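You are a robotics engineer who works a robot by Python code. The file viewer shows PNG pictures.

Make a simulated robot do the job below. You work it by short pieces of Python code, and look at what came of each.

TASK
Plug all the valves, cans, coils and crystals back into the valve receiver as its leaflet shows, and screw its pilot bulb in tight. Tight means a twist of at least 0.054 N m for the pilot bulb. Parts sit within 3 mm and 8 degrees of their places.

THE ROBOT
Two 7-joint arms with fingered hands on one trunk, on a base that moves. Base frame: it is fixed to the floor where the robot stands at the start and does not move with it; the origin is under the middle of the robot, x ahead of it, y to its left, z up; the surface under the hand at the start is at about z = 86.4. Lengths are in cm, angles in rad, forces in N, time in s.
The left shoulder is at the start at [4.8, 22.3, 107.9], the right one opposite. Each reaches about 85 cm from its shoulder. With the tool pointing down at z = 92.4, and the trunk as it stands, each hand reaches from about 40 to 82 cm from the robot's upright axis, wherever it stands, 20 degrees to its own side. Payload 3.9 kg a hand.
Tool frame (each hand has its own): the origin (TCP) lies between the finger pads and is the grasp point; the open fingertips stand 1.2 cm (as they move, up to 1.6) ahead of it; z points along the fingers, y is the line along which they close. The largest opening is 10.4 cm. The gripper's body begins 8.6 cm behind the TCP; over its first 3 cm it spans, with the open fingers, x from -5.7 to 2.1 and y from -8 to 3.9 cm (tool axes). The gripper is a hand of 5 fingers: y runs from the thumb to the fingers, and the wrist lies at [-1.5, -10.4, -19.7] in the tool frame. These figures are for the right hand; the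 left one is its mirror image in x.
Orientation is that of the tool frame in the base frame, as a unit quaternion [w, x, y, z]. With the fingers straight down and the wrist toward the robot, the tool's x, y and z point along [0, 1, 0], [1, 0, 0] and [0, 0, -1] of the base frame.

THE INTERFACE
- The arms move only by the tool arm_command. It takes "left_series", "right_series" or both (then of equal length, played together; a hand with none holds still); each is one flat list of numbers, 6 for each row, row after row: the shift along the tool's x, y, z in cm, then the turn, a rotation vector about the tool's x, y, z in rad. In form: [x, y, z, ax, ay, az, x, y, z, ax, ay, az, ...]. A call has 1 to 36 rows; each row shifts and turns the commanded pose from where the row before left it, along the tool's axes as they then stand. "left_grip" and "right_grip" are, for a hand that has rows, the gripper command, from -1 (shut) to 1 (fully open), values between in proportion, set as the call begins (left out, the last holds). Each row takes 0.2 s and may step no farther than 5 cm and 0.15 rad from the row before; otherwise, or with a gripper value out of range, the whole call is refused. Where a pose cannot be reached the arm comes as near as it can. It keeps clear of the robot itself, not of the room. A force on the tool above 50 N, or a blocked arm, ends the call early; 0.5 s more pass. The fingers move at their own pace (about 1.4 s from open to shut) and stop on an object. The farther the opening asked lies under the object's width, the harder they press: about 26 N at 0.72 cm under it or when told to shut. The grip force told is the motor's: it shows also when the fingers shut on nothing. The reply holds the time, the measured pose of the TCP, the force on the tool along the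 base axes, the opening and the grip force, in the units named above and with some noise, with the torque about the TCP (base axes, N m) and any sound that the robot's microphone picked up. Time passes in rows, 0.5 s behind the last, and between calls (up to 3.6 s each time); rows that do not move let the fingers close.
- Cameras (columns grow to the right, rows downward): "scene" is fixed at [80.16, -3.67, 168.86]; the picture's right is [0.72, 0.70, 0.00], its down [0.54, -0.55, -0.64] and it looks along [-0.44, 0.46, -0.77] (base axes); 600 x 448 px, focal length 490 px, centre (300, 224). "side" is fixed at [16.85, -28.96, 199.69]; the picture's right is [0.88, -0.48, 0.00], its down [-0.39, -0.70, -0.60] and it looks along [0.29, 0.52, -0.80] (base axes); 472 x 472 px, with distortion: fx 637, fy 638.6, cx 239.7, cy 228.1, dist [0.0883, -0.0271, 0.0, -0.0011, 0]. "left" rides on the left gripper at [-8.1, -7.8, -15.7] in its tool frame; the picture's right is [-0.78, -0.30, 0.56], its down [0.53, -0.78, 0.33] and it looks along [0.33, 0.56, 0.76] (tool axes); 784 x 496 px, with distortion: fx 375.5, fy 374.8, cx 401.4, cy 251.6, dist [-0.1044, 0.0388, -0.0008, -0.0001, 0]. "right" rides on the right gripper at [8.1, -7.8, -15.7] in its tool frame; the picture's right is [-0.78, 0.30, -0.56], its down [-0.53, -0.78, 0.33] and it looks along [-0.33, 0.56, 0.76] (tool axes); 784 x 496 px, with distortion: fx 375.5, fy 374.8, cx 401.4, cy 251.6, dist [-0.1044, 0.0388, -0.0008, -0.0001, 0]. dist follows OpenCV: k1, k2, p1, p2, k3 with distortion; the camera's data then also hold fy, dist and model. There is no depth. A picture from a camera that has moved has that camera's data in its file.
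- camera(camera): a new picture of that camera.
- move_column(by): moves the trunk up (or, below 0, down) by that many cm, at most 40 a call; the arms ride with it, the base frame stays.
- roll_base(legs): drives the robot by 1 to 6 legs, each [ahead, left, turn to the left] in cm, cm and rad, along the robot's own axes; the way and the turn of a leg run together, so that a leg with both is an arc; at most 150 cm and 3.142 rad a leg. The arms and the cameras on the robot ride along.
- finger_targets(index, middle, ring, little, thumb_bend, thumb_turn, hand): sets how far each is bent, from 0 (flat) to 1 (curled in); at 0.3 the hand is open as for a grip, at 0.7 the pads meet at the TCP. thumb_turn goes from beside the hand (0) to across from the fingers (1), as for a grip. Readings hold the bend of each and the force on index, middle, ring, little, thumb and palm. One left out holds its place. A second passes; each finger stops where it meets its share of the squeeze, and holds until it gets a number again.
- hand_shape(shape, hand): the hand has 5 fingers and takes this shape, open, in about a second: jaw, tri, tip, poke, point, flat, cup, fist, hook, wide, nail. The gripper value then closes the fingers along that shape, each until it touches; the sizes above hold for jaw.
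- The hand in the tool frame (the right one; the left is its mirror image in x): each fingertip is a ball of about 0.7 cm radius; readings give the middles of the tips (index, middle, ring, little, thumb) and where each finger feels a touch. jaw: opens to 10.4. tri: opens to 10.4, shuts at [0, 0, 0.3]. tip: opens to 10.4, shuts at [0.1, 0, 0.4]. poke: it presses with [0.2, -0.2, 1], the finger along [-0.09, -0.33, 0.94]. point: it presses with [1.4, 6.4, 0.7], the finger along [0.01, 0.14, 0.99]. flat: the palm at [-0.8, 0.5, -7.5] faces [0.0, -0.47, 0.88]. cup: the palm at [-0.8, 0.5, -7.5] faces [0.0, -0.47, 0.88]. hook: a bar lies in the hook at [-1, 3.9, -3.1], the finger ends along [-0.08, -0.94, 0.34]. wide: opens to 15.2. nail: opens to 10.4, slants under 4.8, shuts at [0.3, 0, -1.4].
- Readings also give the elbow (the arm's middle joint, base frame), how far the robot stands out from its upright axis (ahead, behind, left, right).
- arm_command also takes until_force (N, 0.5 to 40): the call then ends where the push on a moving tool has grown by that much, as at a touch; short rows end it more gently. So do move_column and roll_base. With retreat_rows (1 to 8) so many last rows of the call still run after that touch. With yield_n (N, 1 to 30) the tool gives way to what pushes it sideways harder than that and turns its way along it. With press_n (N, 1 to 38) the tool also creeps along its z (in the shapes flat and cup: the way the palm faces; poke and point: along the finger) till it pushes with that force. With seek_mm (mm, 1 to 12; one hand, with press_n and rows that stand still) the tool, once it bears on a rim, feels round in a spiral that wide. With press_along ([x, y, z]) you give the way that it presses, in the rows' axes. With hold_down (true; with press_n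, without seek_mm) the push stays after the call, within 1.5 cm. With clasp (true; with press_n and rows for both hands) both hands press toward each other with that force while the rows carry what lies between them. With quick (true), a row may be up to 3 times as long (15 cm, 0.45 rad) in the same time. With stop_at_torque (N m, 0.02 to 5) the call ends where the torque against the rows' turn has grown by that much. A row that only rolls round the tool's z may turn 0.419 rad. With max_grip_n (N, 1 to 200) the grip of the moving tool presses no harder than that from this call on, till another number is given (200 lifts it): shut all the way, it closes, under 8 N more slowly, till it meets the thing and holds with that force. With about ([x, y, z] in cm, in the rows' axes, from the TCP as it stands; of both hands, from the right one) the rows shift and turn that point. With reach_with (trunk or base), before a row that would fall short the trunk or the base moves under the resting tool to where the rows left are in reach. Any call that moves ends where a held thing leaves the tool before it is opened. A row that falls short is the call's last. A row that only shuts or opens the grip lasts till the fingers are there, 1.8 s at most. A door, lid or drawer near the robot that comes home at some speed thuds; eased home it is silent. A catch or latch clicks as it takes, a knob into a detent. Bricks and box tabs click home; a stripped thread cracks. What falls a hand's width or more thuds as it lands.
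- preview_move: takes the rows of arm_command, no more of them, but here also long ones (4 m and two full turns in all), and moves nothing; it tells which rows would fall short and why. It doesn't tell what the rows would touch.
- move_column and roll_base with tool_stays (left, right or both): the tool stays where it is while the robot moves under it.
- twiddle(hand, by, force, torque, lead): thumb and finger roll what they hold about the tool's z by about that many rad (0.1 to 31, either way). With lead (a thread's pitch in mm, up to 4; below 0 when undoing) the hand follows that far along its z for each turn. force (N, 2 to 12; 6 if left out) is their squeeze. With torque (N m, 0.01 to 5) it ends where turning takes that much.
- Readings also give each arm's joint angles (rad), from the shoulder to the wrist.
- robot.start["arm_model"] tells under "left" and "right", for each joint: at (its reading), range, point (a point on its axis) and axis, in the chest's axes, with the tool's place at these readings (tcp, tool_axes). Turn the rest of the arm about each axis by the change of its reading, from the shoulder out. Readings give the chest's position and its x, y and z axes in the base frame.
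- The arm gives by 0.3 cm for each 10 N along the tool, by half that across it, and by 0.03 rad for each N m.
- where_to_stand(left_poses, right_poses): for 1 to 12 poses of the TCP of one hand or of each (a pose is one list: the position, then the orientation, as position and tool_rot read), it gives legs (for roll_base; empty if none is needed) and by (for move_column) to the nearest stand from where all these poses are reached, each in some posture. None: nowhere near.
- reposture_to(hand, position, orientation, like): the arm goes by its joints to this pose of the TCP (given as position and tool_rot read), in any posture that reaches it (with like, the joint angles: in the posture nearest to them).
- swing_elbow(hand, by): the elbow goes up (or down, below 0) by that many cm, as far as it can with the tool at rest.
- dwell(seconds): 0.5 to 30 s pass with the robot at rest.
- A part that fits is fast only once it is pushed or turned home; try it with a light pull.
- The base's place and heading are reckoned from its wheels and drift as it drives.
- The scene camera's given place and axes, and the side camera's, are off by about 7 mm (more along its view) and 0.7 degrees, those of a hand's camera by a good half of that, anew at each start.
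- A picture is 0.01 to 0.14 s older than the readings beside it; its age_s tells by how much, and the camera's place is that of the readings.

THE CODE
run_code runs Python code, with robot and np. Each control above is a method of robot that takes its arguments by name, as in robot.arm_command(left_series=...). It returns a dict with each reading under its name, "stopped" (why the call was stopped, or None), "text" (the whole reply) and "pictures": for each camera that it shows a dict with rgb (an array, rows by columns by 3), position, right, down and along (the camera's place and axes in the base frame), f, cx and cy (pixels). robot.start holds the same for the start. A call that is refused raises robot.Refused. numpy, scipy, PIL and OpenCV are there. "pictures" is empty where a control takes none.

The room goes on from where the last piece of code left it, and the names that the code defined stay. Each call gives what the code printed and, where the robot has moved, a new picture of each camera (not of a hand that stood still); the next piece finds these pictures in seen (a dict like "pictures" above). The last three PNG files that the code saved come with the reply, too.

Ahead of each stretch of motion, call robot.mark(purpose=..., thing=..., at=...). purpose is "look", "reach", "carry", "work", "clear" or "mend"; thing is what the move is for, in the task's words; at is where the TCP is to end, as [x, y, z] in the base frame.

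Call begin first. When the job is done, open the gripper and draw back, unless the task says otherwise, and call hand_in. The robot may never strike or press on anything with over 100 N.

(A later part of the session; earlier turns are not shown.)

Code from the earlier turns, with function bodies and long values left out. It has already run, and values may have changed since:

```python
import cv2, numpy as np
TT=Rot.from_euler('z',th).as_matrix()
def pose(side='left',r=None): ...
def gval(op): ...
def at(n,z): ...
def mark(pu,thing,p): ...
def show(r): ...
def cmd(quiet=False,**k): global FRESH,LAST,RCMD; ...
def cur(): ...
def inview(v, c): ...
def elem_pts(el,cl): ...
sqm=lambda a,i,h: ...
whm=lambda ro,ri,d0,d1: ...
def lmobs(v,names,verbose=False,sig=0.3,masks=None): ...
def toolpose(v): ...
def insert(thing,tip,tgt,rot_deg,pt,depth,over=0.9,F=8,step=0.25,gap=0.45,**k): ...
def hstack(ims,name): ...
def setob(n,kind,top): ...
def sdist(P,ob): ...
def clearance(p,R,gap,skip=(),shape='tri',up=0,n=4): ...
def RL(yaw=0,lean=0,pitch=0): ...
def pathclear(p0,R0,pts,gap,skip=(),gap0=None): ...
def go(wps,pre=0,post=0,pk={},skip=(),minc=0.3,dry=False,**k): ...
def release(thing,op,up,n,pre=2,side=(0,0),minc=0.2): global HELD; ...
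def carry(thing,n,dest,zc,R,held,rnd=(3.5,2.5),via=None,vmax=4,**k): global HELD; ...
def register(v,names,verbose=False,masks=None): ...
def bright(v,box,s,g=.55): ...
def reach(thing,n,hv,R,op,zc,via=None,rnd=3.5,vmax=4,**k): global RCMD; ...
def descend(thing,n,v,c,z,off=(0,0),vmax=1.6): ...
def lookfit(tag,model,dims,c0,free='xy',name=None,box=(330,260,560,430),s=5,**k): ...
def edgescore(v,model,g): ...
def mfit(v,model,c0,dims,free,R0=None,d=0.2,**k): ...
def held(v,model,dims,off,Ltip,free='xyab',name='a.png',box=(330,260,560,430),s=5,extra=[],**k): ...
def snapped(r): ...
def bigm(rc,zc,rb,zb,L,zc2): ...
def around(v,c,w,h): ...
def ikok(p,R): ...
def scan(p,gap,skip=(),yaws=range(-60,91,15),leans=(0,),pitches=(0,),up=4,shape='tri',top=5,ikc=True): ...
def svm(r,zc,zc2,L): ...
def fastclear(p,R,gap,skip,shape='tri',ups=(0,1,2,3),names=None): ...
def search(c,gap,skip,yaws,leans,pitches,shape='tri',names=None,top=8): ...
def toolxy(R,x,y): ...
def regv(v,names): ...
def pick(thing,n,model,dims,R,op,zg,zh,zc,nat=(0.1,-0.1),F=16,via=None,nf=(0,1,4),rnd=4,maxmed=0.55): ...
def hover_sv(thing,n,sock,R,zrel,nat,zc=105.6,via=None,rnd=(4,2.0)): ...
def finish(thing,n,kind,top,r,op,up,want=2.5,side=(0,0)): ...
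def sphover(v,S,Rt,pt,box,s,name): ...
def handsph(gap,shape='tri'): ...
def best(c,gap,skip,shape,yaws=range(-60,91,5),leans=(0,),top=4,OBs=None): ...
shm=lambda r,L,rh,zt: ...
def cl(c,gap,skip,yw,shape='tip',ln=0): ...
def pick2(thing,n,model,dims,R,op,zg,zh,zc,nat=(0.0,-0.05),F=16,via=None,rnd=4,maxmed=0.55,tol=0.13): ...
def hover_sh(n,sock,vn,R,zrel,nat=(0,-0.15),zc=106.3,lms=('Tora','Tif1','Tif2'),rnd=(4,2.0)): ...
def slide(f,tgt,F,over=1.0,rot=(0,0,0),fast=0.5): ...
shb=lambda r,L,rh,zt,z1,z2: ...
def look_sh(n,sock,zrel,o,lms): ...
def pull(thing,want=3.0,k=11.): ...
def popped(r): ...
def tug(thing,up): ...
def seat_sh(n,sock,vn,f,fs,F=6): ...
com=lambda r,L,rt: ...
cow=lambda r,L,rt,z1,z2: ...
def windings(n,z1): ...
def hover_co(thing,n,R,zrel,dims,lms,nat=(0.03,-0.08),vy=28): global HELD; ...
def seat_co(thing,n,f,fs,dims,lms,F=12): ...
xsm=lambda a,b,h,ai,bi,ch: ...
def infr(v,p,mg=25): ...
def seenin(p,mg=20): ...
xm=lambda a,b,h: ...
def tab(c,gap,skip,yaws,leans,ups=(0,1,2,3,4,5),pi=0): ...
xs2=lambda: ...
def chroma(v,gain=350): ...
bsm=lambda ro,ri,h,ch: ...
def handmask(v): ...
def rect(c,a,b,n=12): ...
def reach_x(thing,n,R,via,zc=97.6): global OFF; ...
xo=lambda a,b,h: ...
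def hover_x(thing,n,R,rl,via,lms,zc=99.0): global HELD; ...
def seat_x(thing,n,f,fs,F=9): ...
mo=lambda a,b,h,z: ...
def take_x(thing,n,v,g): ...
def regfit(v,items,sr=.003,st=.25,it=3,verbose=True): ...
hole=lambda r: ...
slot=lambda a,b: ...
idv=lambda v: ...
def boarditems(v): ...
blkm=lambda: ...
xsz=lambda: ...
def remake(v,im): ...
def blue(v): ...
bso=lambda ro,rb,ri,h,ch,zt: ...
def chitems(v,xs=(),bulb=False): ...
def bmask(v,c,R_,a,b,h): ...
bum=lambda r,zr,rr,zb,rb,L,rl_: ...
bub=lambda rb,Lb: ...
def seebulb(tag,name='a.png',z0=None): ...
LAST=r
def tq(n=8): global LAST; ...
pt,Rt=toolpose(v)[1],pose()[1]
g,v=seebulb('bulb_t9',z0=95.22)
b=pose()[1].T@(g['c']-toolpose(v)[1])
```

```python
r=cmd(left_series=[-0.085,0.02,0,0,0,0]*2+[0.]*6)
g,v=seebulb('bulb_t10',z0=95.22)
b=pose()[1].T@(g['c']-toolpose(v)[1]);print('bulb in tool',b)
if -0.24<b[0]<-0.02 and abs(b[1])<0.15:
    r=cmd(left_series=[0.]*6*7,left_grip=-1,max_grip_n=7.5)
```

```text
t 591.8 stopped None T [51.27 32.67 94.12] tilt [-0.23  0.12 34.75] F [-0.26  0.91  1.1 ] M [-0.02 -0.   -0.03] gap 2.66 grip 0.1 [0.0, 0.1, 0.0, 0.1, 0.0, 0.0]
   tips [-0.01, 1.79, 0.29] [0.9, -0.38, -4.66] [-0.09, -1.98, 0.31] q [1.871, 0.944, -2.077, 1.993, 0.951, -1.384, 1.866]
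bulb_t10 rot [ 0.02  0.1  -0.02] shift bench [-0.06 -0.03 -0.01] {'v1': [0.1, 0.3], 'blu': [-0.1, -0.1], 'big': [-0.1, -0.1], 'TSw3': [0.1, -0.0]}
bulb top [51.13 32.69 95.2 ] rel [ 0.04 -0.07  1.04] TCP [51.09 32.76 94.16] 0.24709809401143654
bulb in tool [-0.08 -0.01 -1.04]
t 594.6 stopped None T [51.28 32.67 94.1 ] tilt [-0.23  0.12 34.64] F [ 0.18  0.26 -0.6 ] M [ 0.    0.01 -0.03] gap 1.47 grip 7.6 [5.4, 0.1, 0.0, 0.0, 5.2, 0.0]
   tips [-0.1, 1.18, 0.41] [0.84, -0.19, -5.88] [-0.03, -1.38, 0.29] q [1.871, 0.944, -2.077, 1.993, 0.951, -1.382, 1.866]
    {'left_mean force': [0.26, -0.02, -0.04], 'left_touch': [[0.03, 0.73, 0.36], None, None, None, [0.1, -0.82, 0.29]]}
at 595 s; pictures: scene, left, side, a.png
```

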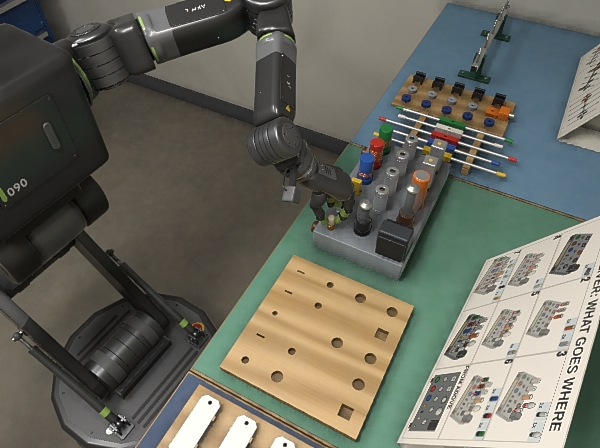

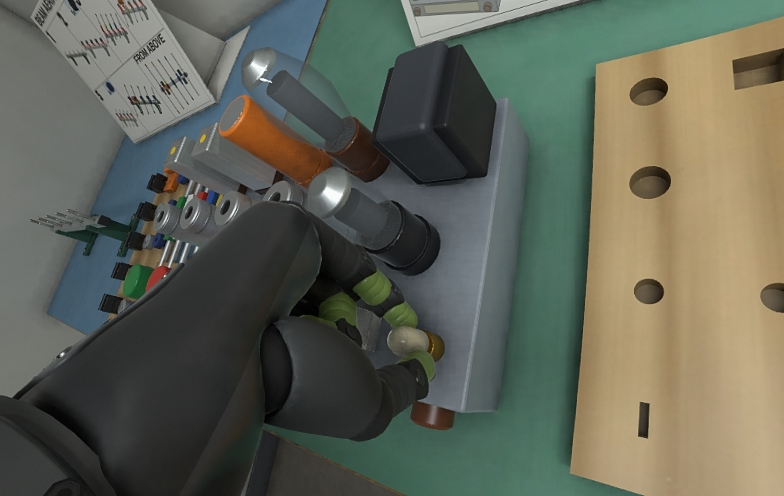

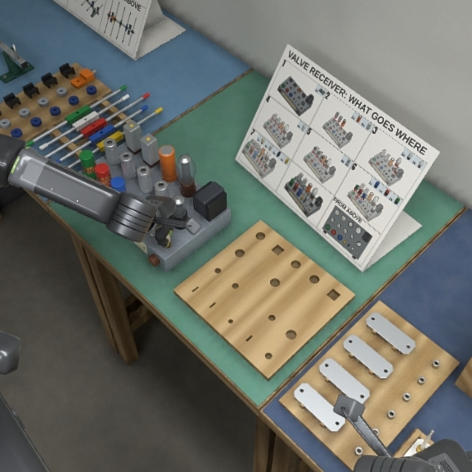

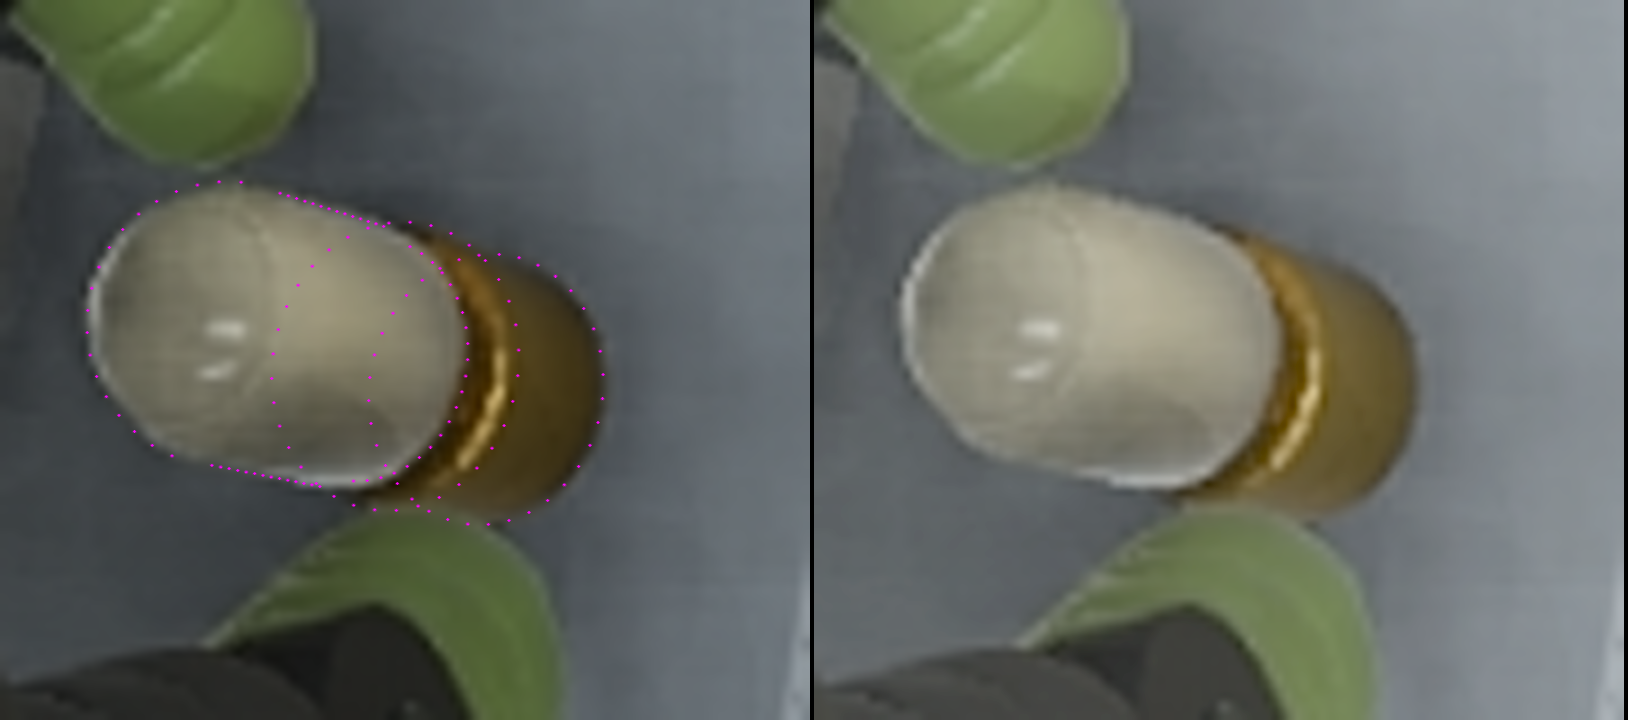

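```python
mark('work','pilot bulb',at('Sbulb',94.2))
r=cmd(left_series=[0.05,0,0,0,0,0.025]*2+[0.]*6)
T=[r['left_touch']]
for i in range(2):
    r=robot.dwell(seconds=0.5);LAST=r;T.append(r['left_touch'])
show(r);print('touch',np.mean([t[0] for t in T],0),np.mean([t[4] for t in T],0))
Rt=pose()[1];print('F tool',Rt.T@np.array(r['left_mean force']))
g,v=seebulb('bulb_t11',z0=95.22)
b=pose()[1].T@(at('Sbulb',95.2)-toolpose(v)[1]);print('bulb in tool',b)
```

```text
t 595.5 stopped None T [51.26 32.72 94.12] tilt [-0.12  0.35 32.06] F [ 0.64 -1.02  0.1 ] M [-0.02 -0.02 -0.05] gap 1.46 grip 7.9 [5.4, 0.0, 0.1, 0.0, 5.3, 0.0]
   tips [-0.1, 1.18, 0.41] [0.84, -0.19, -5.88] [-0.13, -1.28, 0.16] q [1.874, 0.962, -2.079, 2.0, 0.942, -1.356, 1.82]
    {'left_touch': [[0.0, 0.69, 0.3], None, None, None, [0.02, -0.85, 0.26]]}
t 596.5 stopped None T [51.25 32.71 94.11] tilt [-0.12  0.35 32.06] F [ 1.15 -1.06 -0.9 ] M [0.02 0.01 0.  ] gap 1.46 grip 7.7 [6.1, 0.0, 0.1, 0.0, 5.3, 0.0]
   tips [-0.1, 1.18, 0.41] [0.84, -0.19, -5.88] [-0.13, -1.28, 0.16] q [1.874, 0.962, -2.079, 2.002, 0.942, -1.358, 1.82]
    {'left_mean force': [1.81, -0.65, 0.0], 'left_touch': [[0.08, 0.67, 0.33], None, None, None, [-0.02, -0.7, 0.18]]}
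touch [0.01 0.7  0.31] [ 0.01 -0.79  0.22]
F tool [-1.78  0.72 -0.  ]
bulb_t11 rot [ 0.   -0.02  0.12] shift bench [ 0.04  0.03 -0.01] {'v1': [0.2, 0.2], 'blu': [-0.1, -0.0], 'big': [-0.2, -0.0], 'TSw3': [0.1, -0.2]}
bulb top [51.13 32.69 95.2 ] rel [ 0.07 -0.12  1.08] TCP [51.06 32.8  94.12] 0.23501393906308762
bulb in tool [-0.14  0.   -1.08]
at 597 s; pictures: scene, side, a.png
```

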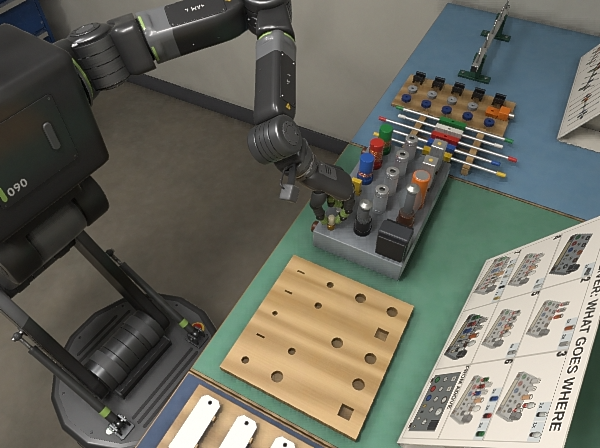

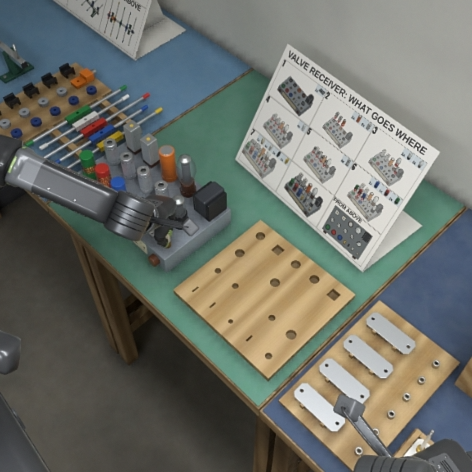

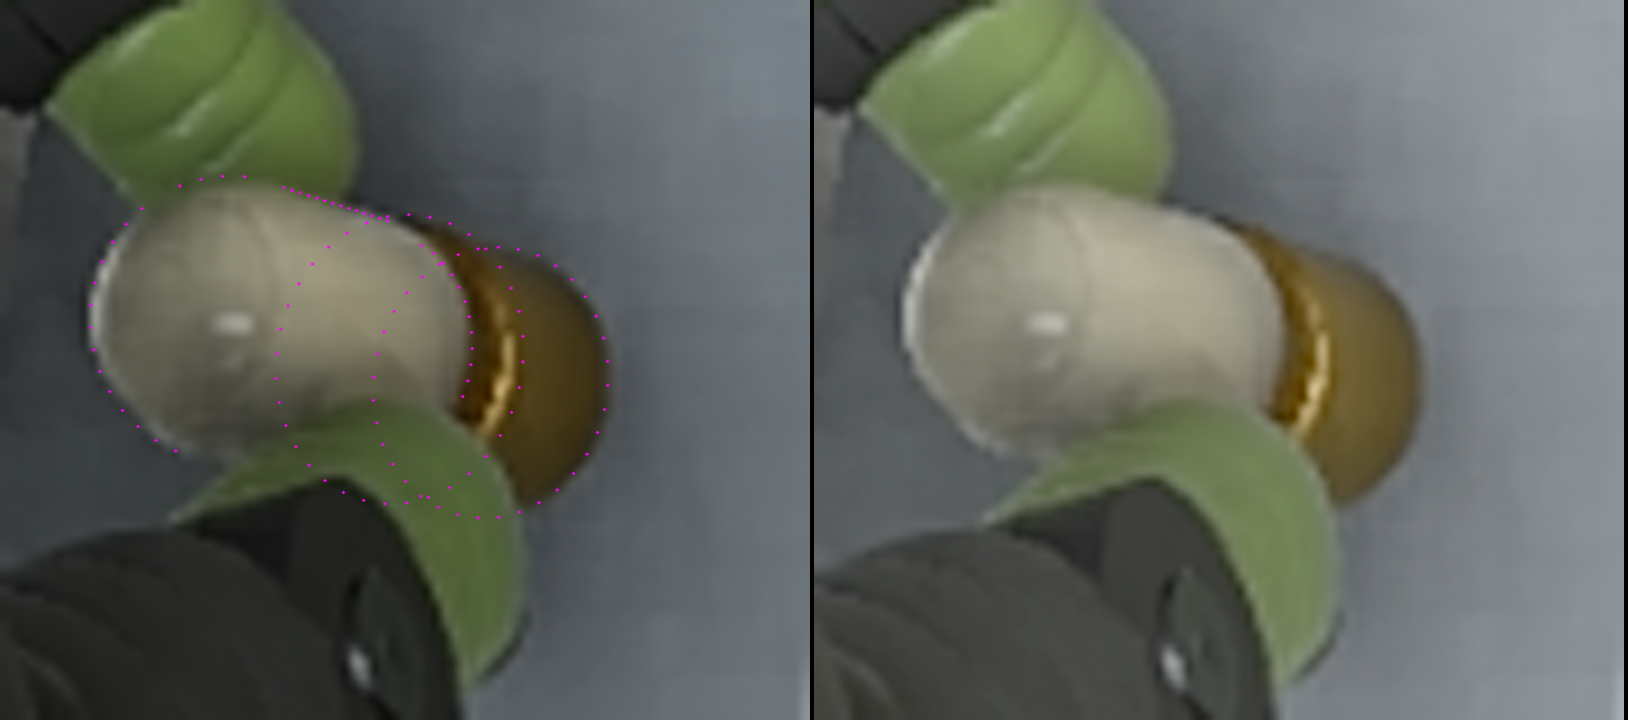

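```python
RS=[]
def line(r):
    global LAST
    LAST=r;Rt=pose()[1];t=r['left_fingertips'];tc=r.get('left_touch') or [None]*5
    F=Rt.T@np.array(r.get('left_mean force',r['left_wrist_force']))
    snd=[l for l in r['text'].split('\n') if not l.startswith(('left_','right','left joints allow','clock','trunk','robot x','stands','chest'))]
    print(r['clock'],'Mz',r['left_moment'][2],'Ftool',np.round(F,1),'N',r['left_finger forces'][0],r['left_finger forces'][4],'tips',t[0],t[4],'touch',tc[0],tc[4],snd)
    RS.append(r)
    return t[4][0]>-0.33 and abs(t[0][0])<0.45 and abs(F[0])<6.5 and not snd
mark('work','pilot bulb',at('Sbulb',94.2))
ok=line(cmd(left_series=[0.]*6*3+[0.01,0,0,0,0,0.03]*4,left_grip=-1,max_grip_n=14));turned=0.12;fin=None
while ok:
    ms=[LAST['left_moment'][2]]
    for i in range(2):
        ok=line(robot.dwell(seconds=0.5));ms.append(LAST['left_moment'][2])
        if not ok: break
    if ok and np.mean(ms)>=0.06:
        for i in range(3):
            ok=line(robot.dwell(seconds=0.5));ms.append(LAST['left_moment'][2])
            if not ok: break
    print('   turned',turned,'mean',np.mean(ms),len(ms))
    if not ok or (len(ms)>3 and np.mean(ms)>=0.065) or turned>0.26: break
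    ok=line(cmd(left_series=[0.008,0,0,0,0,0.025]*2));turned+=0.05
mark('clear','pilot bulb',at('Sbulb',94.2))
r=cmd(left_series=[0.]*6,left_grip=gval(2.2))
g,v=seebulb('bulb_t12',z0=95.22)
```

```text
t 598.2 stopped None T [51.23 32.8  94.08] tilt [ 0.16  0.55 24.97] F [-0.25 -1.59 -1.  ] M [ 0.01 -0.02  0.01] gap 1.26 grip 13.6 [10.9, 0.0, 0.0, 0.0, 12.4, 0.0]
   tips [-0.23, 1.08, 0.32] [0.84, -0.19, -5.88] [-0.19, -1.35, 0.3] q [1.88, 1.002, -2.08, 2.012, 0.927, -1.281, 1.695]
    {'left_touch': [[-0.28, 0.7, 0.35], None, None, None, [-0.04, -0.76, 0.17]]}
598.2 Mz 0.01 Ftool [-1.3 -0.9  1. ] N 10.9 12.4 tips [-0.23, 1.08, 0.32] [-0.19, -1.35, 0.3] touch [-0.28, 0.7, 0.35] [-0.04, -0.76, 0.17] []
598.7 Mz -0.01 Ftool [-1.5 -1.7 -0.3] N 10.6 12.5 tips [-0.23, 1.08, 0.32] [-0.19, -1.35, 0.3] touch [-0.19, 0.68, 0.25] [-0.06, -0.65, 0.22] []
599.2 Mz 0.0 Ftool [-1.3 -1.7  0.5] N 10.5 12.4 tips [-0.23, 1.08, 0.32] [-0.19, -1.35, 0.3] touch [-0.23, 0.73, 0.28] [0.07, -0.74, 0.21] []
   turned 0.12 mean 0.0 3
t 599.9 stopped None T [51.25 32.81 94.07] tilt [-0.    0.58 22.2 ] F [-1.91 -1.22 -0.1 ] M [0.02 0.03 0.04] gap 1.26 grip 14.0 [10.5, 0.0, 0.1, 0.0, 12.2, 0.0]
   tips [-0.23, 1.08, 0.32] [0.84, -0.19, -5.88] [-0.19, -1.27, 0.29] q [1.88, 1.021, -2.08, 2.018, 0.916, -1.244, 1.648]
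    {'left_touch': [[-0.22, 0.67, 0.33], None, None, None, [-0.08, -0.74, 0.32]]}
599.9 Mz 0.04 Ftool [-0.4 -2.2  0.1] N 10.5 12.2 tips [-0.23, 1.08, 0.32] [-0.19, -1.27, 0.29] touch [-0.22, 0.67, 0.33] [-0.08, -0.74, 0.32] []
600.4 Mz -0.02 Ftool [-1.2 -1.6  0.5] N 5.3 6.4 tips [-0.06, 1.2, 0.34] [-0.19, -1.27, 0.29] touch [0.04, 0.64, 0.44] [-0.07, -0.66, 0.31] []
600.9 Mz 0.02 Ftool [-1.2 -1.7  0.1] N 8.5 9.8 tips [-0.06, 1.2, 0.34] [-0.19, -1.27, 0.29] touch [-0.05, 0.69, 0.47] [-0.11, -0.63, 0.3] []
   turned 0.16999999999999998 mean 0.013333333333333334 3
t 601.6 stopped None T [51.25 32.79 94.08] tilt [-0.16  0.6  19.39] F [-0.9  -2.76  0.6 ] M [-0.    0.02  0.  ] gap 1.15 grip 13.8 [11.8, 0.1, 0.1, 0.1, 12.9, 0.1]
   tips [-0.19, 1.15, 0.32] [0.9, -0.21, -5.88] [-0.19, -1.27, 0.29] q [1.88, 1.037, -2.08, 2.021, 0.915, -1.211, 1.595]
    {'left_touch': [[0.02, 0.7, 0.34], None, None, None, [-0.05, -0.71, 0.25]]}
601.6 Mz 0.0 Ftool [-2.3 -1.8 -0.6] N 11.8 12.9 tips [-0.19, 1.15, 0.32] [-0.19, -1.27, 0.29] touch [0.02, 0.7, 0.34] [-0.05, -0.71, 0.25] []
602.1 Mz 0.0 Ftool [-1.6 -1.2 -0.5] N 11.8 12.9 tips [-0.19, 1.15, 0.32] [-0.19, -1.27, 0.29] touch [-0.06, 0.68, 0.41] [-0.11, -0.68, 0.29] []
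602.6 Mz 0.02 Ftool [-2.1 -1.4 -0.2] N 11.8 13.2 tips [-0.19, 1.15, 0.32] [-0.19, -1.27, 0.29] touch [-0.04, 0.64, 0.43] [-0.11, -0.75, 0.27] []
   turned 0.21999999999999997 mean 0.006666666666666667 3
t 603.4 stopped None T [51.24 32.79 94.08] tilt [-0.    0.57 16.57] F [ 0.8  -2.63  0.1 ] M [-0.   -0.01 -0.02] gap 1.16 grip 14.4 [12.0, 0.1, 0.1, 0.1, 12.8, 0.0]
   tips [-0.12, 1.22, 0.36] [0.9, -0.21, -5.88] [-0.15, -1.17, 0.36] q [1.883, 1.052, -2.08, 2.025, 0.913, -1.178, 1.541]
    {'left_touch': [[-0.03, 0.7, 0.3], None, None, None, [-0.13, -0.74, 0.3]]}
603.4 Mz -0.02 Ftool [-2.7  0.  -0.1] N 12.0 12.8 tips [-0.12, 1.22, 0.36] [-0.15, -1.17, 0.36] touch [-0.03, 0.7, 0.3] [-0.13, -0.74, 0.3] []
603.9 Mz 0.0 Ftool [-3.1 -0.8 -0.3] N 12.1 12.7 tips [-0.12, 1.22, 0.36] [-0.15, -1.17, 0.36] touch [0.01, 0.79, 0.44] [-0.05, -0.71, 0.33] []
604.4 Mz 0.02 Ftool [-3.3 -0.5  0.1] N 12.3 12.9 tips [-0.11, 1.12, 0.26] [-0.14, -1.19, 0.33] touch [-0.1, 0.7, 0.44] [-0.08, -0.68, 0.27] []
   turned 0.26999999999999996 mean 0.0 3
t 605.9 stopped None T [51.12 32.95 94.15] tilt [-0.    0.58 16.51] F [-0.48  0.14 -0.8 ] M [-0.01  0.02  0.01] gap 2.21 grip 0.0 [0.0, 0.0, 0.0, 0.0, 0.0, 0.0]
   tips [0.08, 1.81, 0.37] [0.92, -0.45, -4.9] [0.02, -1.86, 0.29] q [1.883, 1.056, -2.082, 2.025, 0.915, -1.178, 1.539]
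    {'left_mean force': [0.45, -0.88, -0.31]}
bulb_t12 rot [ 0.01 -0.02 -0.03] shift bench [-0.05  0.01  0.03] {'v2': [-0.1, 0.0], 'v1': [0.1, 0.0], 'blu': [0.0, -0.1], 'big': [-0.1, -0.0]}
bulb top [51.11 32.69 95.2 ] rel [ 0.09 -0.32  1.01] TCP [51.02 33.01 94.19] 0.12375382604458636
at 606 s; pictures: scene, left, side, a.png
```

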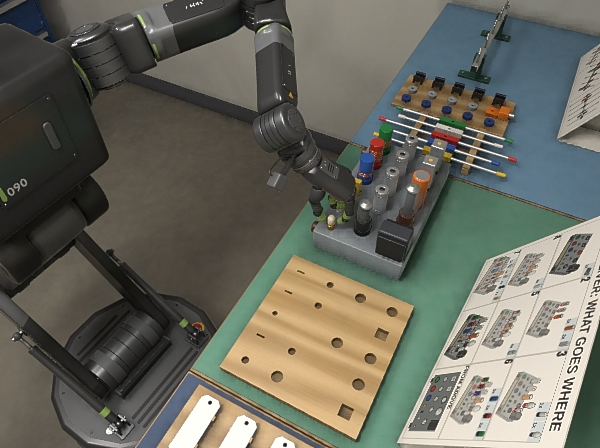

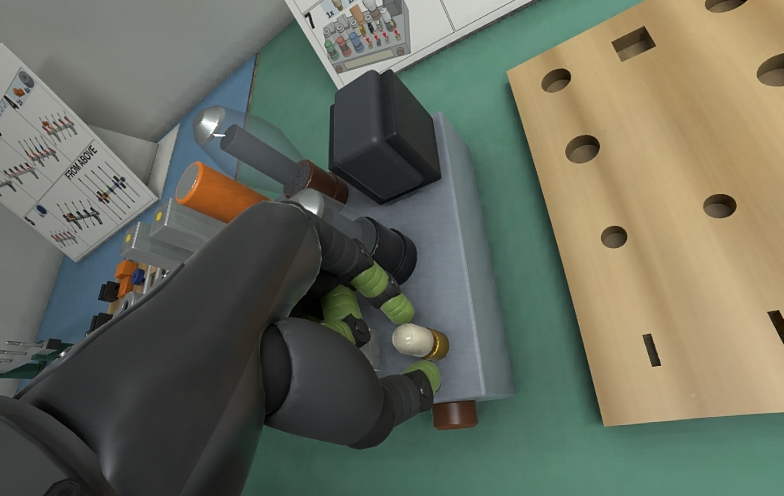

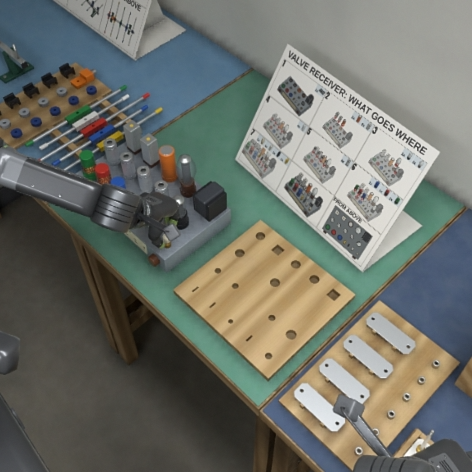

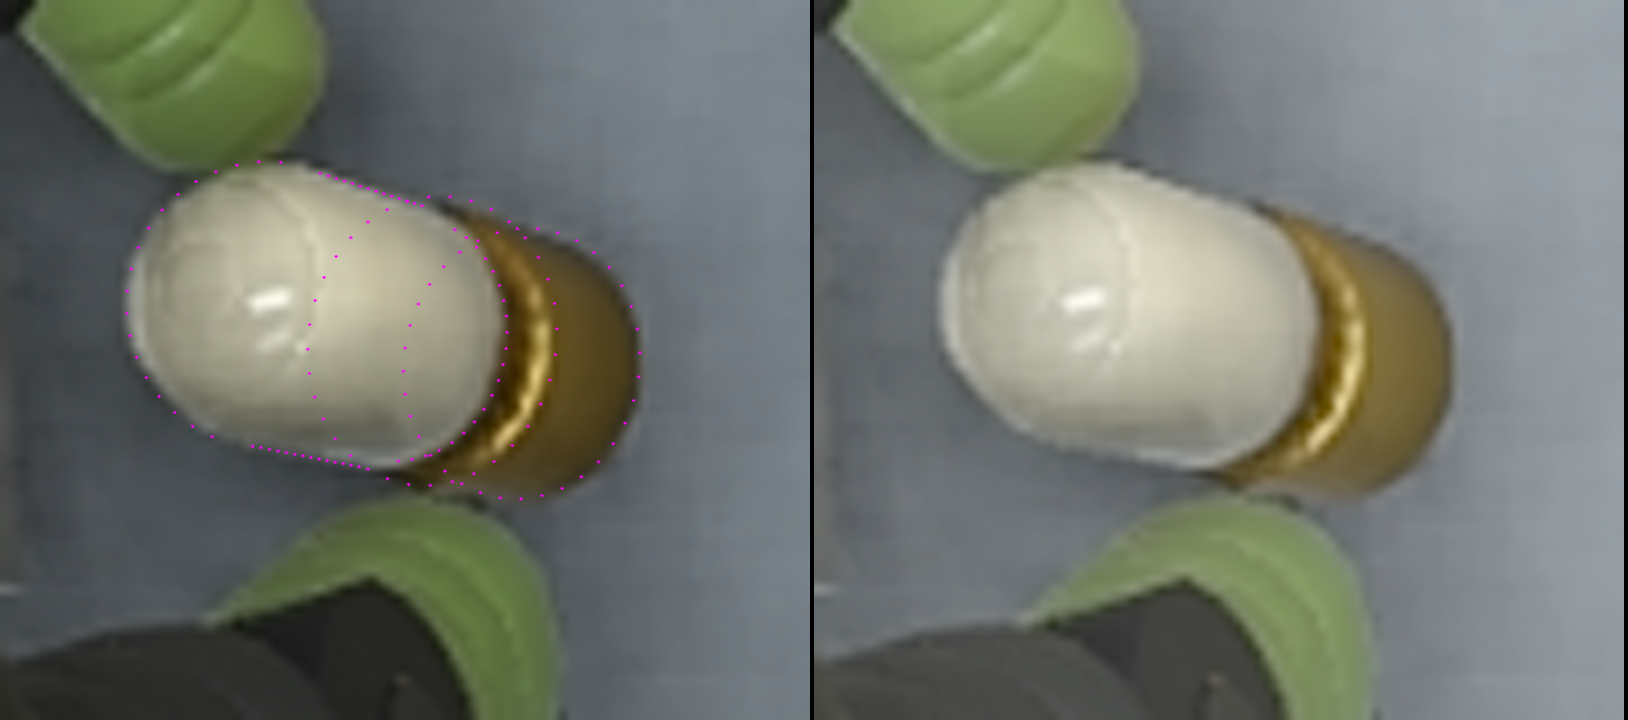

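```python
RCMD=pose()[1]
R=RL(66);p0,_=cur();tg=at('Sbulb',94.2)+R@np.array([0.08,0,0]);mark('mend','pilot bulb',tg)
go([(p0+inview(v,tg),R)],pk=dict(vmax=1.2,wmax=0.13),skip=('Sbulb',),minc=0.1,post=1)
g,v=seebulb('bulb_t13',z0=95.22)
b=pose()[1].T@(g['c']-toolpose(v)[1]);print('bulb in tool',b)
```

```text
clearance [(0.53, 'blk', 'index', 2), (0.63, 'xw', 'index', 7), (1.53, 'chassis', 'index', 0), (2.56, 'xb', 'little', 0)]
t 607.9 stopped None T [51.19 32.57 94.21] tilt [-0.19 -0.15 65.99] F [-0.26  0.18  0.3 ] M [ 0.01  0.02 -0.02] gap 2.21 grip 0.1 [0.0, 0.1, 0.0, 0.0, 0.0, 0.0]
   tips [0.08, 1.81, 0.37] [0.88, -0.4, -4.83] [0.02, -1.86, 0.29] q [1.824, 0.775, -2.014, 1.836, 1.159, -1.677, 2.307]
   rows 9 err [ 0.01 -0.14  0.05]
bulb_t13 rot [-0.01 -0.02  0.19] shift bench [-0.1  -0.06  0.02] {'v1': [-0.0, 0.2], 'blu': [-0.0, -0.1], 'TSw4': [0.2, -0.1], 'TSw3': [-0.1, -0.0]}
bulb top [51.15 32.69 95.22] rel [0.15 0.22 0.98] TCP [51.   32.47 94.24] 0.22060213762973466
bulb in tool [-0.05  0.26 -0.98]
at 608 s; pictures: scene, left, side, a.png
```

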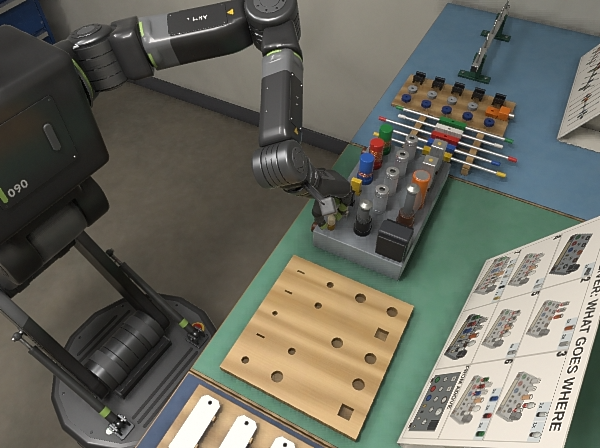

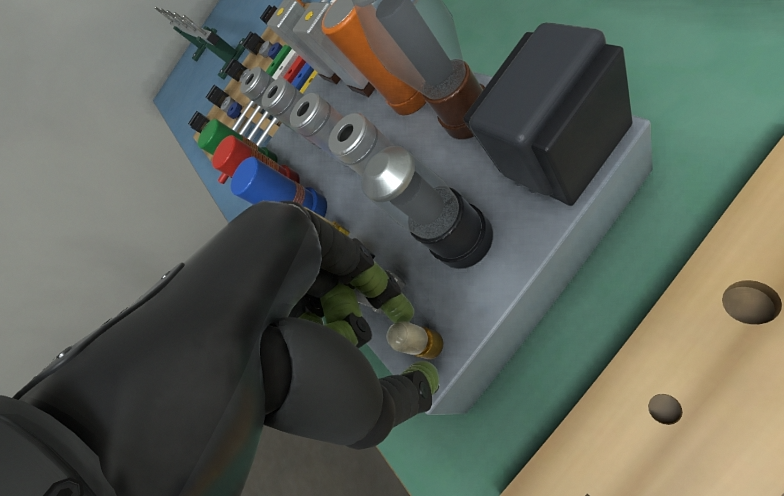

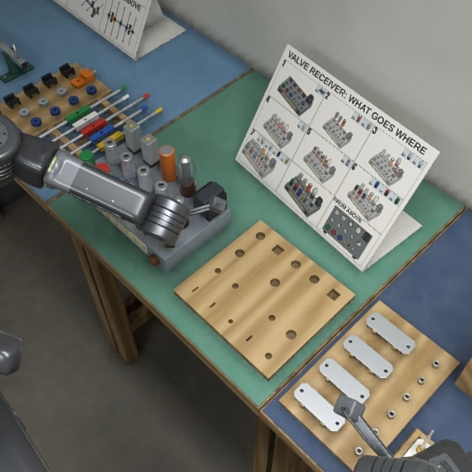

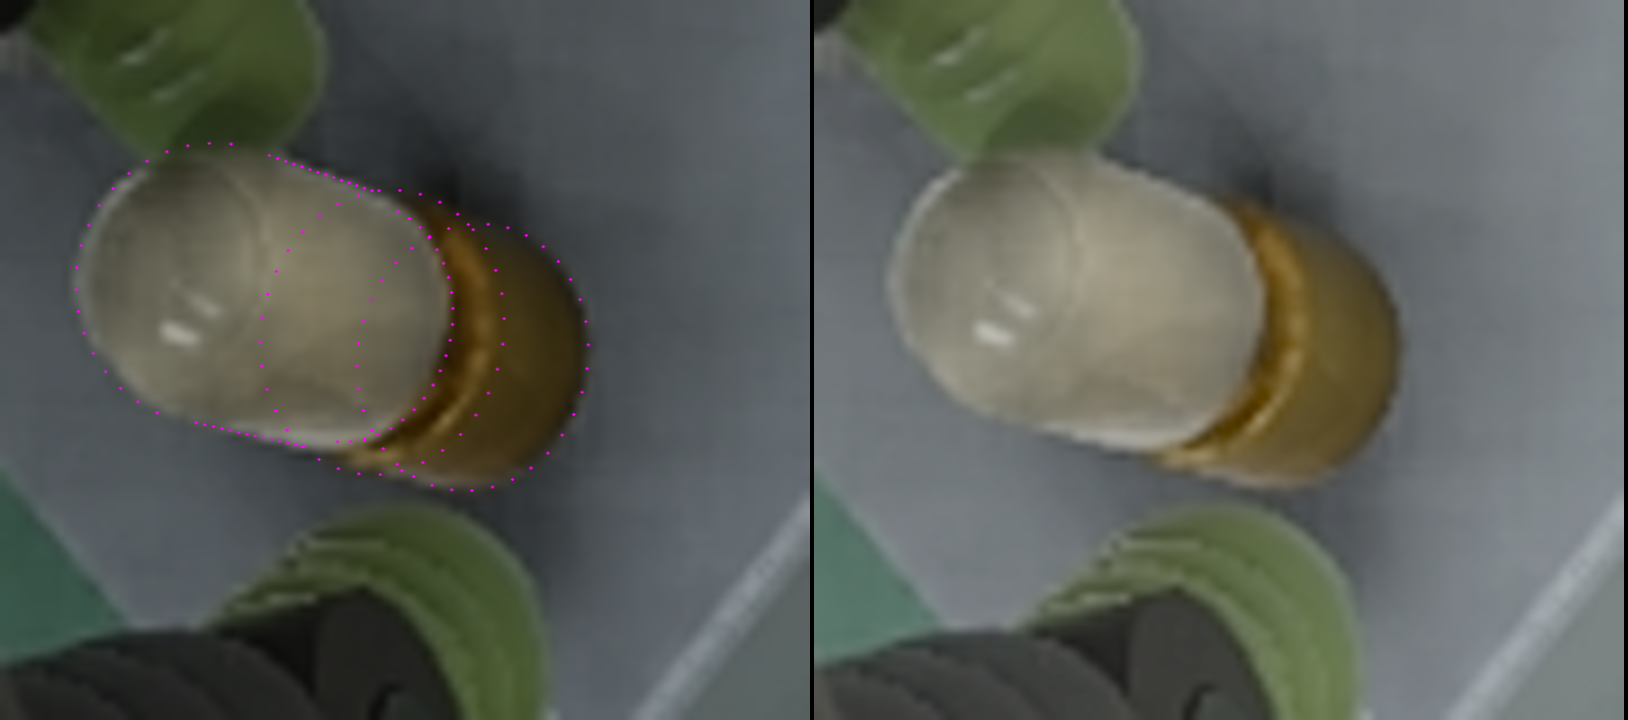

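```python
r=cmd(left_series=[0.02,0.1,0.01,0,0,0.025]*2+[0.]*6)
g,v=seebulb('bulb_t14',z0=95.22)
b=pose()[1].T@(g['c']-toolpose(v)[1]);print('bulb in tool',b)
if -0.2<b[0]<0.0 and abs(b[1])<0.13:
    r=cmd(left_series=[0.]*6*6,left_grip=-1,max_grip_n=7.5);line(r)
```

```text
t 608.7 stopped None T [51.18 32.83 94.11] tilt [-0.1  -0.07 63.35] F [0.33 0.42 0.3 ] M [-0.04 -0.04 -0.01] gap 2.21 grip 0.1 [0.0, 0.1, 0.1, 0.0, 0.0, 0.0]
   tips [0.08, 1.81, 0.37] [0.88, -0.4, -4.83] [0.02, -1.86, 0.29] q [1.826, 0.794, -2.021, 1.852, 1.136, -1.655, 2.264]
bulb_t14 rot [ 0.   -0.01  0.13] shift bench [-0.16 -0.    0.03] {'v1': [-0.1, 0.2], 'blu': [0.0, -0.1], 'TSw4': [0.2, -0.0], 'TSw3': [-0.1, -0.0]}
bulb top [51.15 32.69 95.22] rel [ 0.13 -0.12  1.07] TCP [51.02 32.81 94.16] 0.23645471312093938
bulb in tool [-0.17 -0.05 -1.07]
t 610.7 stopped None T [51.16 32.85 94.08] tilt [-0.1  -0.07 63.35] F [-1.39 -0.12  0.5 ] M [-0.01  0.   -0.01] gap 1.23 grip 7.4 [6.5, 0.0, 0.0, 0.1, 6.5, 0.1]
   tips [-0.12, 1.05, 0.37] [0.82, -0.32, -5.82] [-0.04, -1.24, 0.3] q [1.826, 0.794, -2.021, 1.85, 1.136, -1.656, 2.265]
    {'left_mean force': [-0.31, 0.06, 0.12], 'left_touch': [[-0.13, 0.7, 0.36], None, None, None, [0.02, -0.84, 0.24]]}
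610.7 Mz -0.01 Ftool [ 0.3  0.  -0.1] N 6.5 6.5 tips [-0.12, 1.05, 0.37] [-0.04, -1.24, 0.3] touch [-0.13, 0.7, 0.36] [0.02, -0.84, 0.24] []
at 611 s; pictures: scene, left, side, a.png
```

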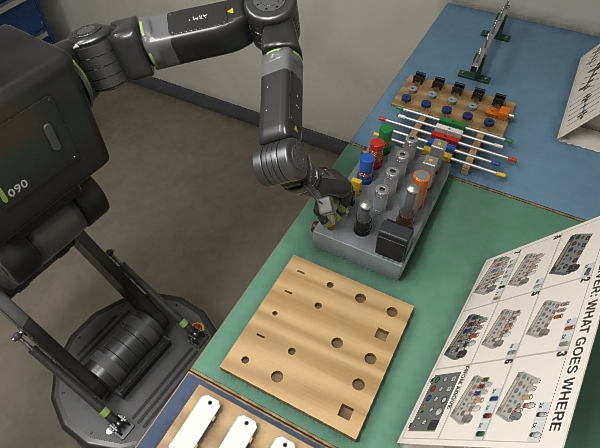

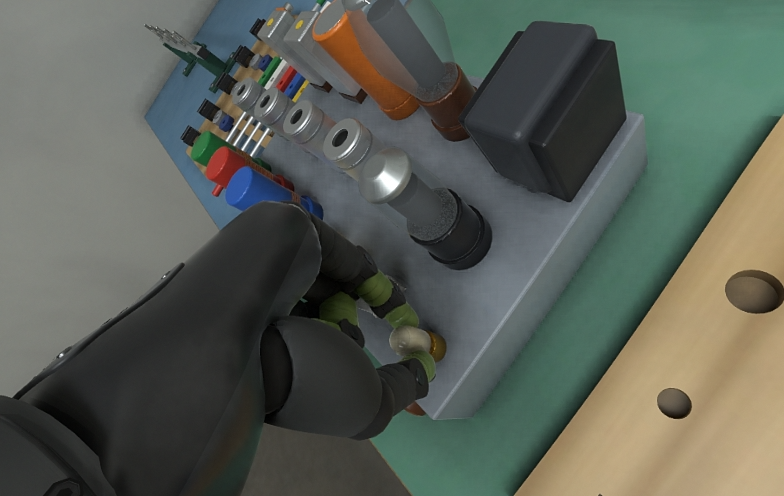

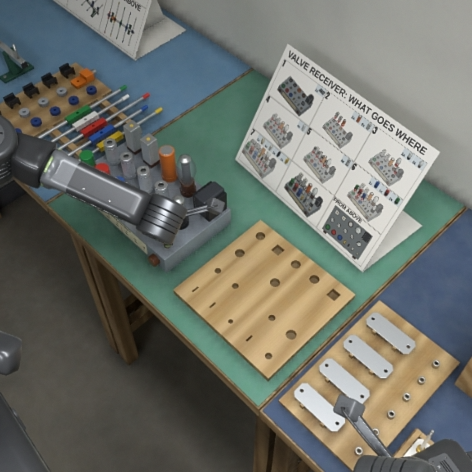

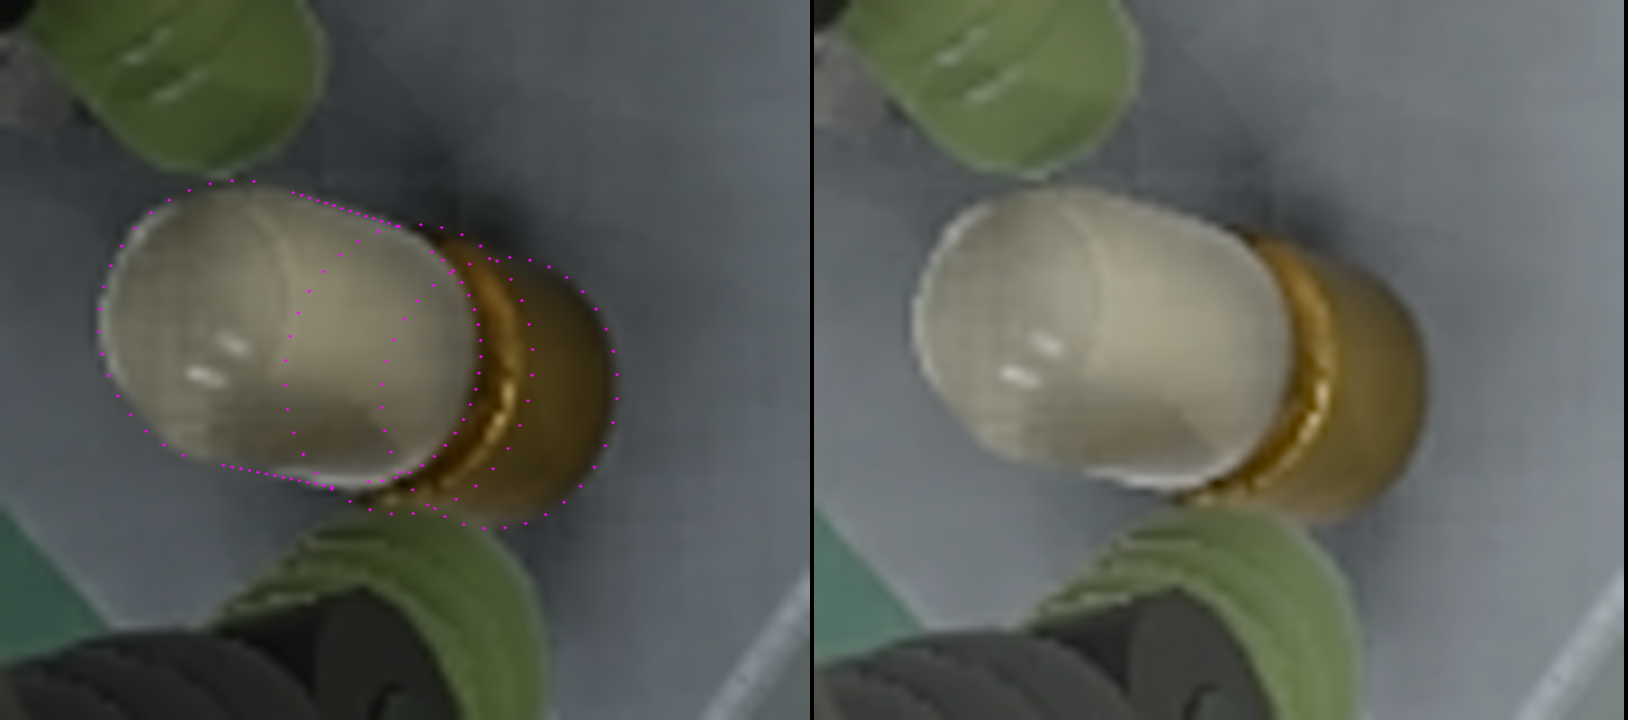

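```python
def yaw_(): R=pose()[1];y=R[:,1]@TT;return np.degrees(np.arctan2(y[1],y[0]))
def cmdq(**k):
    import io,contextlib
    with contextlib.redirect_stdout(io.StringIO()): r=cmd(**k)
    return r
def stroke(ymin=18,hard=False):
    mark('work','pilot bulb',at('Sbulb',94.2));res=None;ok=True;first=hard;m=0
    while ok and yaw_()>ymin+2:
        Rt=pose()[1];F=Rt.T@np.array(LAST.get('left_mean force',[0,0,0]))
        dx=float(np.clip(0.02*F[0],-.05,.05)) if not hard else 0.;dy=float(np.clip(0.015*F[1],-.04,.04))
        a=min((0.14 if not hard else 0.08 if m<0.04 else 0.04),np.radians(yaw_()-ymin));n=3 if a>0.09 else 2
        k=dict(left_grip=-1,max_grip_n=14) if first else {}
        ok=line(cmdq(left_series=[0.]*6*(3 if first else 0)+[dx/n,dy/n,0,0,0,float(a/n)]*n,**k));first=False
        ms=[LAST['left_moment'][2]]
        def more(n):
            for i in range(n):
                o=line(robot.dwell(seconds=0.5));ms.append(LAST['left_moment'][2])
                if not o: return False
            return True
        ok=ok and more(2)
        if ok and np.mean(ms)>=(0.058 if hard else 0.015): ok=more(3 if hard else 2)
        m=np.mean(ms);print('   yaw %.1f hard'%yaw_(),hard,'mean %.3f'%m,len(ms))
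        if hard and len(ms)>3 and m>=0.066: res=m;break
        if not hard and m>=0.02: hard=first=True
    mark('clear','pilot bulb',at('Sbulb',94.2))
    cmd(left_series=[0.]*6,left_grip=gval(2.2));return res,ok
print(stroke())
g,v=seebulb('bulb_t15',z0=95.22)
```

```text
611.6 Mz 0.02 Ftool [ 1.7  0.5 -0.3] N 6.5 6.6 tips [-0.09, 1.18, 0.38] [-0.09, -1.27, 0.41] touch [-0.15, 0.75, 0.41] [0.0, -0.7, 0.27] []
612.1 Mz 0.02 Ftool [ 2.  -0.1  0.4] N 6.5 6.6 tips [-0.09, 1.18, 0.38] [-0.09, -1.27, 0.41] touch [-0.21, 0.75, 0.41] [0.06, -0.82, 0.33] []
612.6 Mz 0.03 Ftool [ 2.3 -0.5 -0.2] N 6.5 6.5 tips [-0.09, 1.18, 0.38] [0.01, -1.26, 0.24] touch [-0.24, 0.7, 0.36] [0.03, -0.77, 0.29] []
613.1 Mz 0.03 Ftool [ 2.  -0.3  0.2] N 6.5 6.5 tips [-0.09, 1.18, 0.38] [0.01, -1.26, 0.24] touch [-0.09, 0.69, 0.39] [-0.04, -0.74, 0.33] []
613.6 Mz 0.02 Ftool [ 2.  -0.3 -0. ] N 6.5 6.7 tips [-0.09, 1.18, 0.38] [0.01, -1.26, 0.24] touch [-0.07, 0.73, 0.4] [-0.02, -0.86, 0.27] []
   yaw 55.1 hard False mean 0.024 5
615.0 Mz 0.07 Ftool [ 1.6 -0.4 -0.3] N 11.9 12.3 tips [-0.1, 1.13, 0.44] [0.01, -1.26, 0.24] touch [-0.09, 0.7, 0.38] [0.04, -0.62, 0.28] []
615.5 Mz 0.03 Ftool [ 2.3 -0.7  0.2] N 11.9 12.4 tips [-0.1, 1.13, 0.44] [0.01, -1.26, 0.24] touch [-0.09, 0.73, 0.4] [-0.05, -0.7, 0.34] []
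616.0 Mz 0.04 Ftool [ 2.  -0.6  0.1] N 11.9 12.3 tips [-0.1, 1.13, 0.44] [0.01, -1.26, 0.24] touch [-0.13, 0.65, 0.38] [-0.01, -0.72, 0.34] []
   yaw 50.7 hard True mean 0.047 3
616.6 Mz 0.06 Ftool [ 1.5 -0.3 -0.7] N 11.9 12.5 tips [-0.1, 1.13, 0.44] [-0.16, -1.35, 0.3] touch [-0.09, 0.69, 0.43] [0.08, -0.82, 0.24] []
617.1 Mz 0.07 Ftool [ 2.3 -0.5 -0.1] N 11.8 12.5 tips [-0.1, 1.13, 0.44] [-0.16, -1.35, 0.3] touch [-0.12, 0.71, 0.36] [0.0, -0.82, 0.29] []
617.6 Mz 0.08 Ftool [ 1.9 -1.   0.2] N 11.8 12.5 tips [-0.1, 1.13, 0.44] [0.02, -1.29, 0.24] touch [-0.09, 0.69, 0.49] [-0.05, -0.81, 0.26] []
618.1 Mz 0.06 Ftool [ 1.9 -0.6 -0.2] N 11.8 12.5 tips [-0.1, 1.13, 0.44] [0.02, -1.29, 0.24] touch [-0.04, 0.69, 0.44] [-0.04, -0.78, 0.27] []
618.6 Mz 0.09 Ftool [ 2.  -1.   0.2] N 11.7 12.4 tips [-0.1, 1.13, 0.44] [0.02, -1.29, 0.24] touch [-0.13, 0.68, 0.41] [-0.03, -0.81, 0.32] []
619.2 Mz 0.05 Ftool [ 1.5 -0.6 -0.3] N 11.7 12.5 tips [-0.1, 1.13, 0.44] [0.02, -1.29, 0.24] touch [-0.04, 0.69, 0.45] [-0.01, -0.83, 0.32] []
   yaw 48.4 hard True mean 0.068 6
t 620.7 stopped None T [51.37 32.86 94.09] tilt [-0.17  0.02 48.25] F [ 0.7 -0.1  0.3] M [-0.04  0.03  0.  ] gap 2.14 grip 0.0 [0.1, 0.1, 0.0, 0.1, 0.0, 0.0]
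   tips [-0.07, 1.75, 0.37] [0.84, -0.48, -4.86] [-0.07, -1.9, 0.28] q [1.878, 0.866, -2.068, 1.941, 1.044, -1.52, 2.066]
    {'left_mean force': [-0.73, 0.11, -0.75]}
(np.float64(0.06833333333333333), True)
bulb_t15 rot [-0.02 -0.01  0.08] shift bench [-0.05 -0.03 -0.06] {'v1': [0.1, 0.3], 'blu': [-0.1, 0.0], 'big': [-0.1, -0.1], 'TSw4': [0.2, -0.1], 'TSw3': [-0.0, -0.1]}
bulb top [51.14 32.69 95.21] rel [ 0.05 -0.08  0.97] TCP [51.09 32.77 94.23] 0.24634316554668284
at 621 s; pictures: scene, left, side, a.png
```

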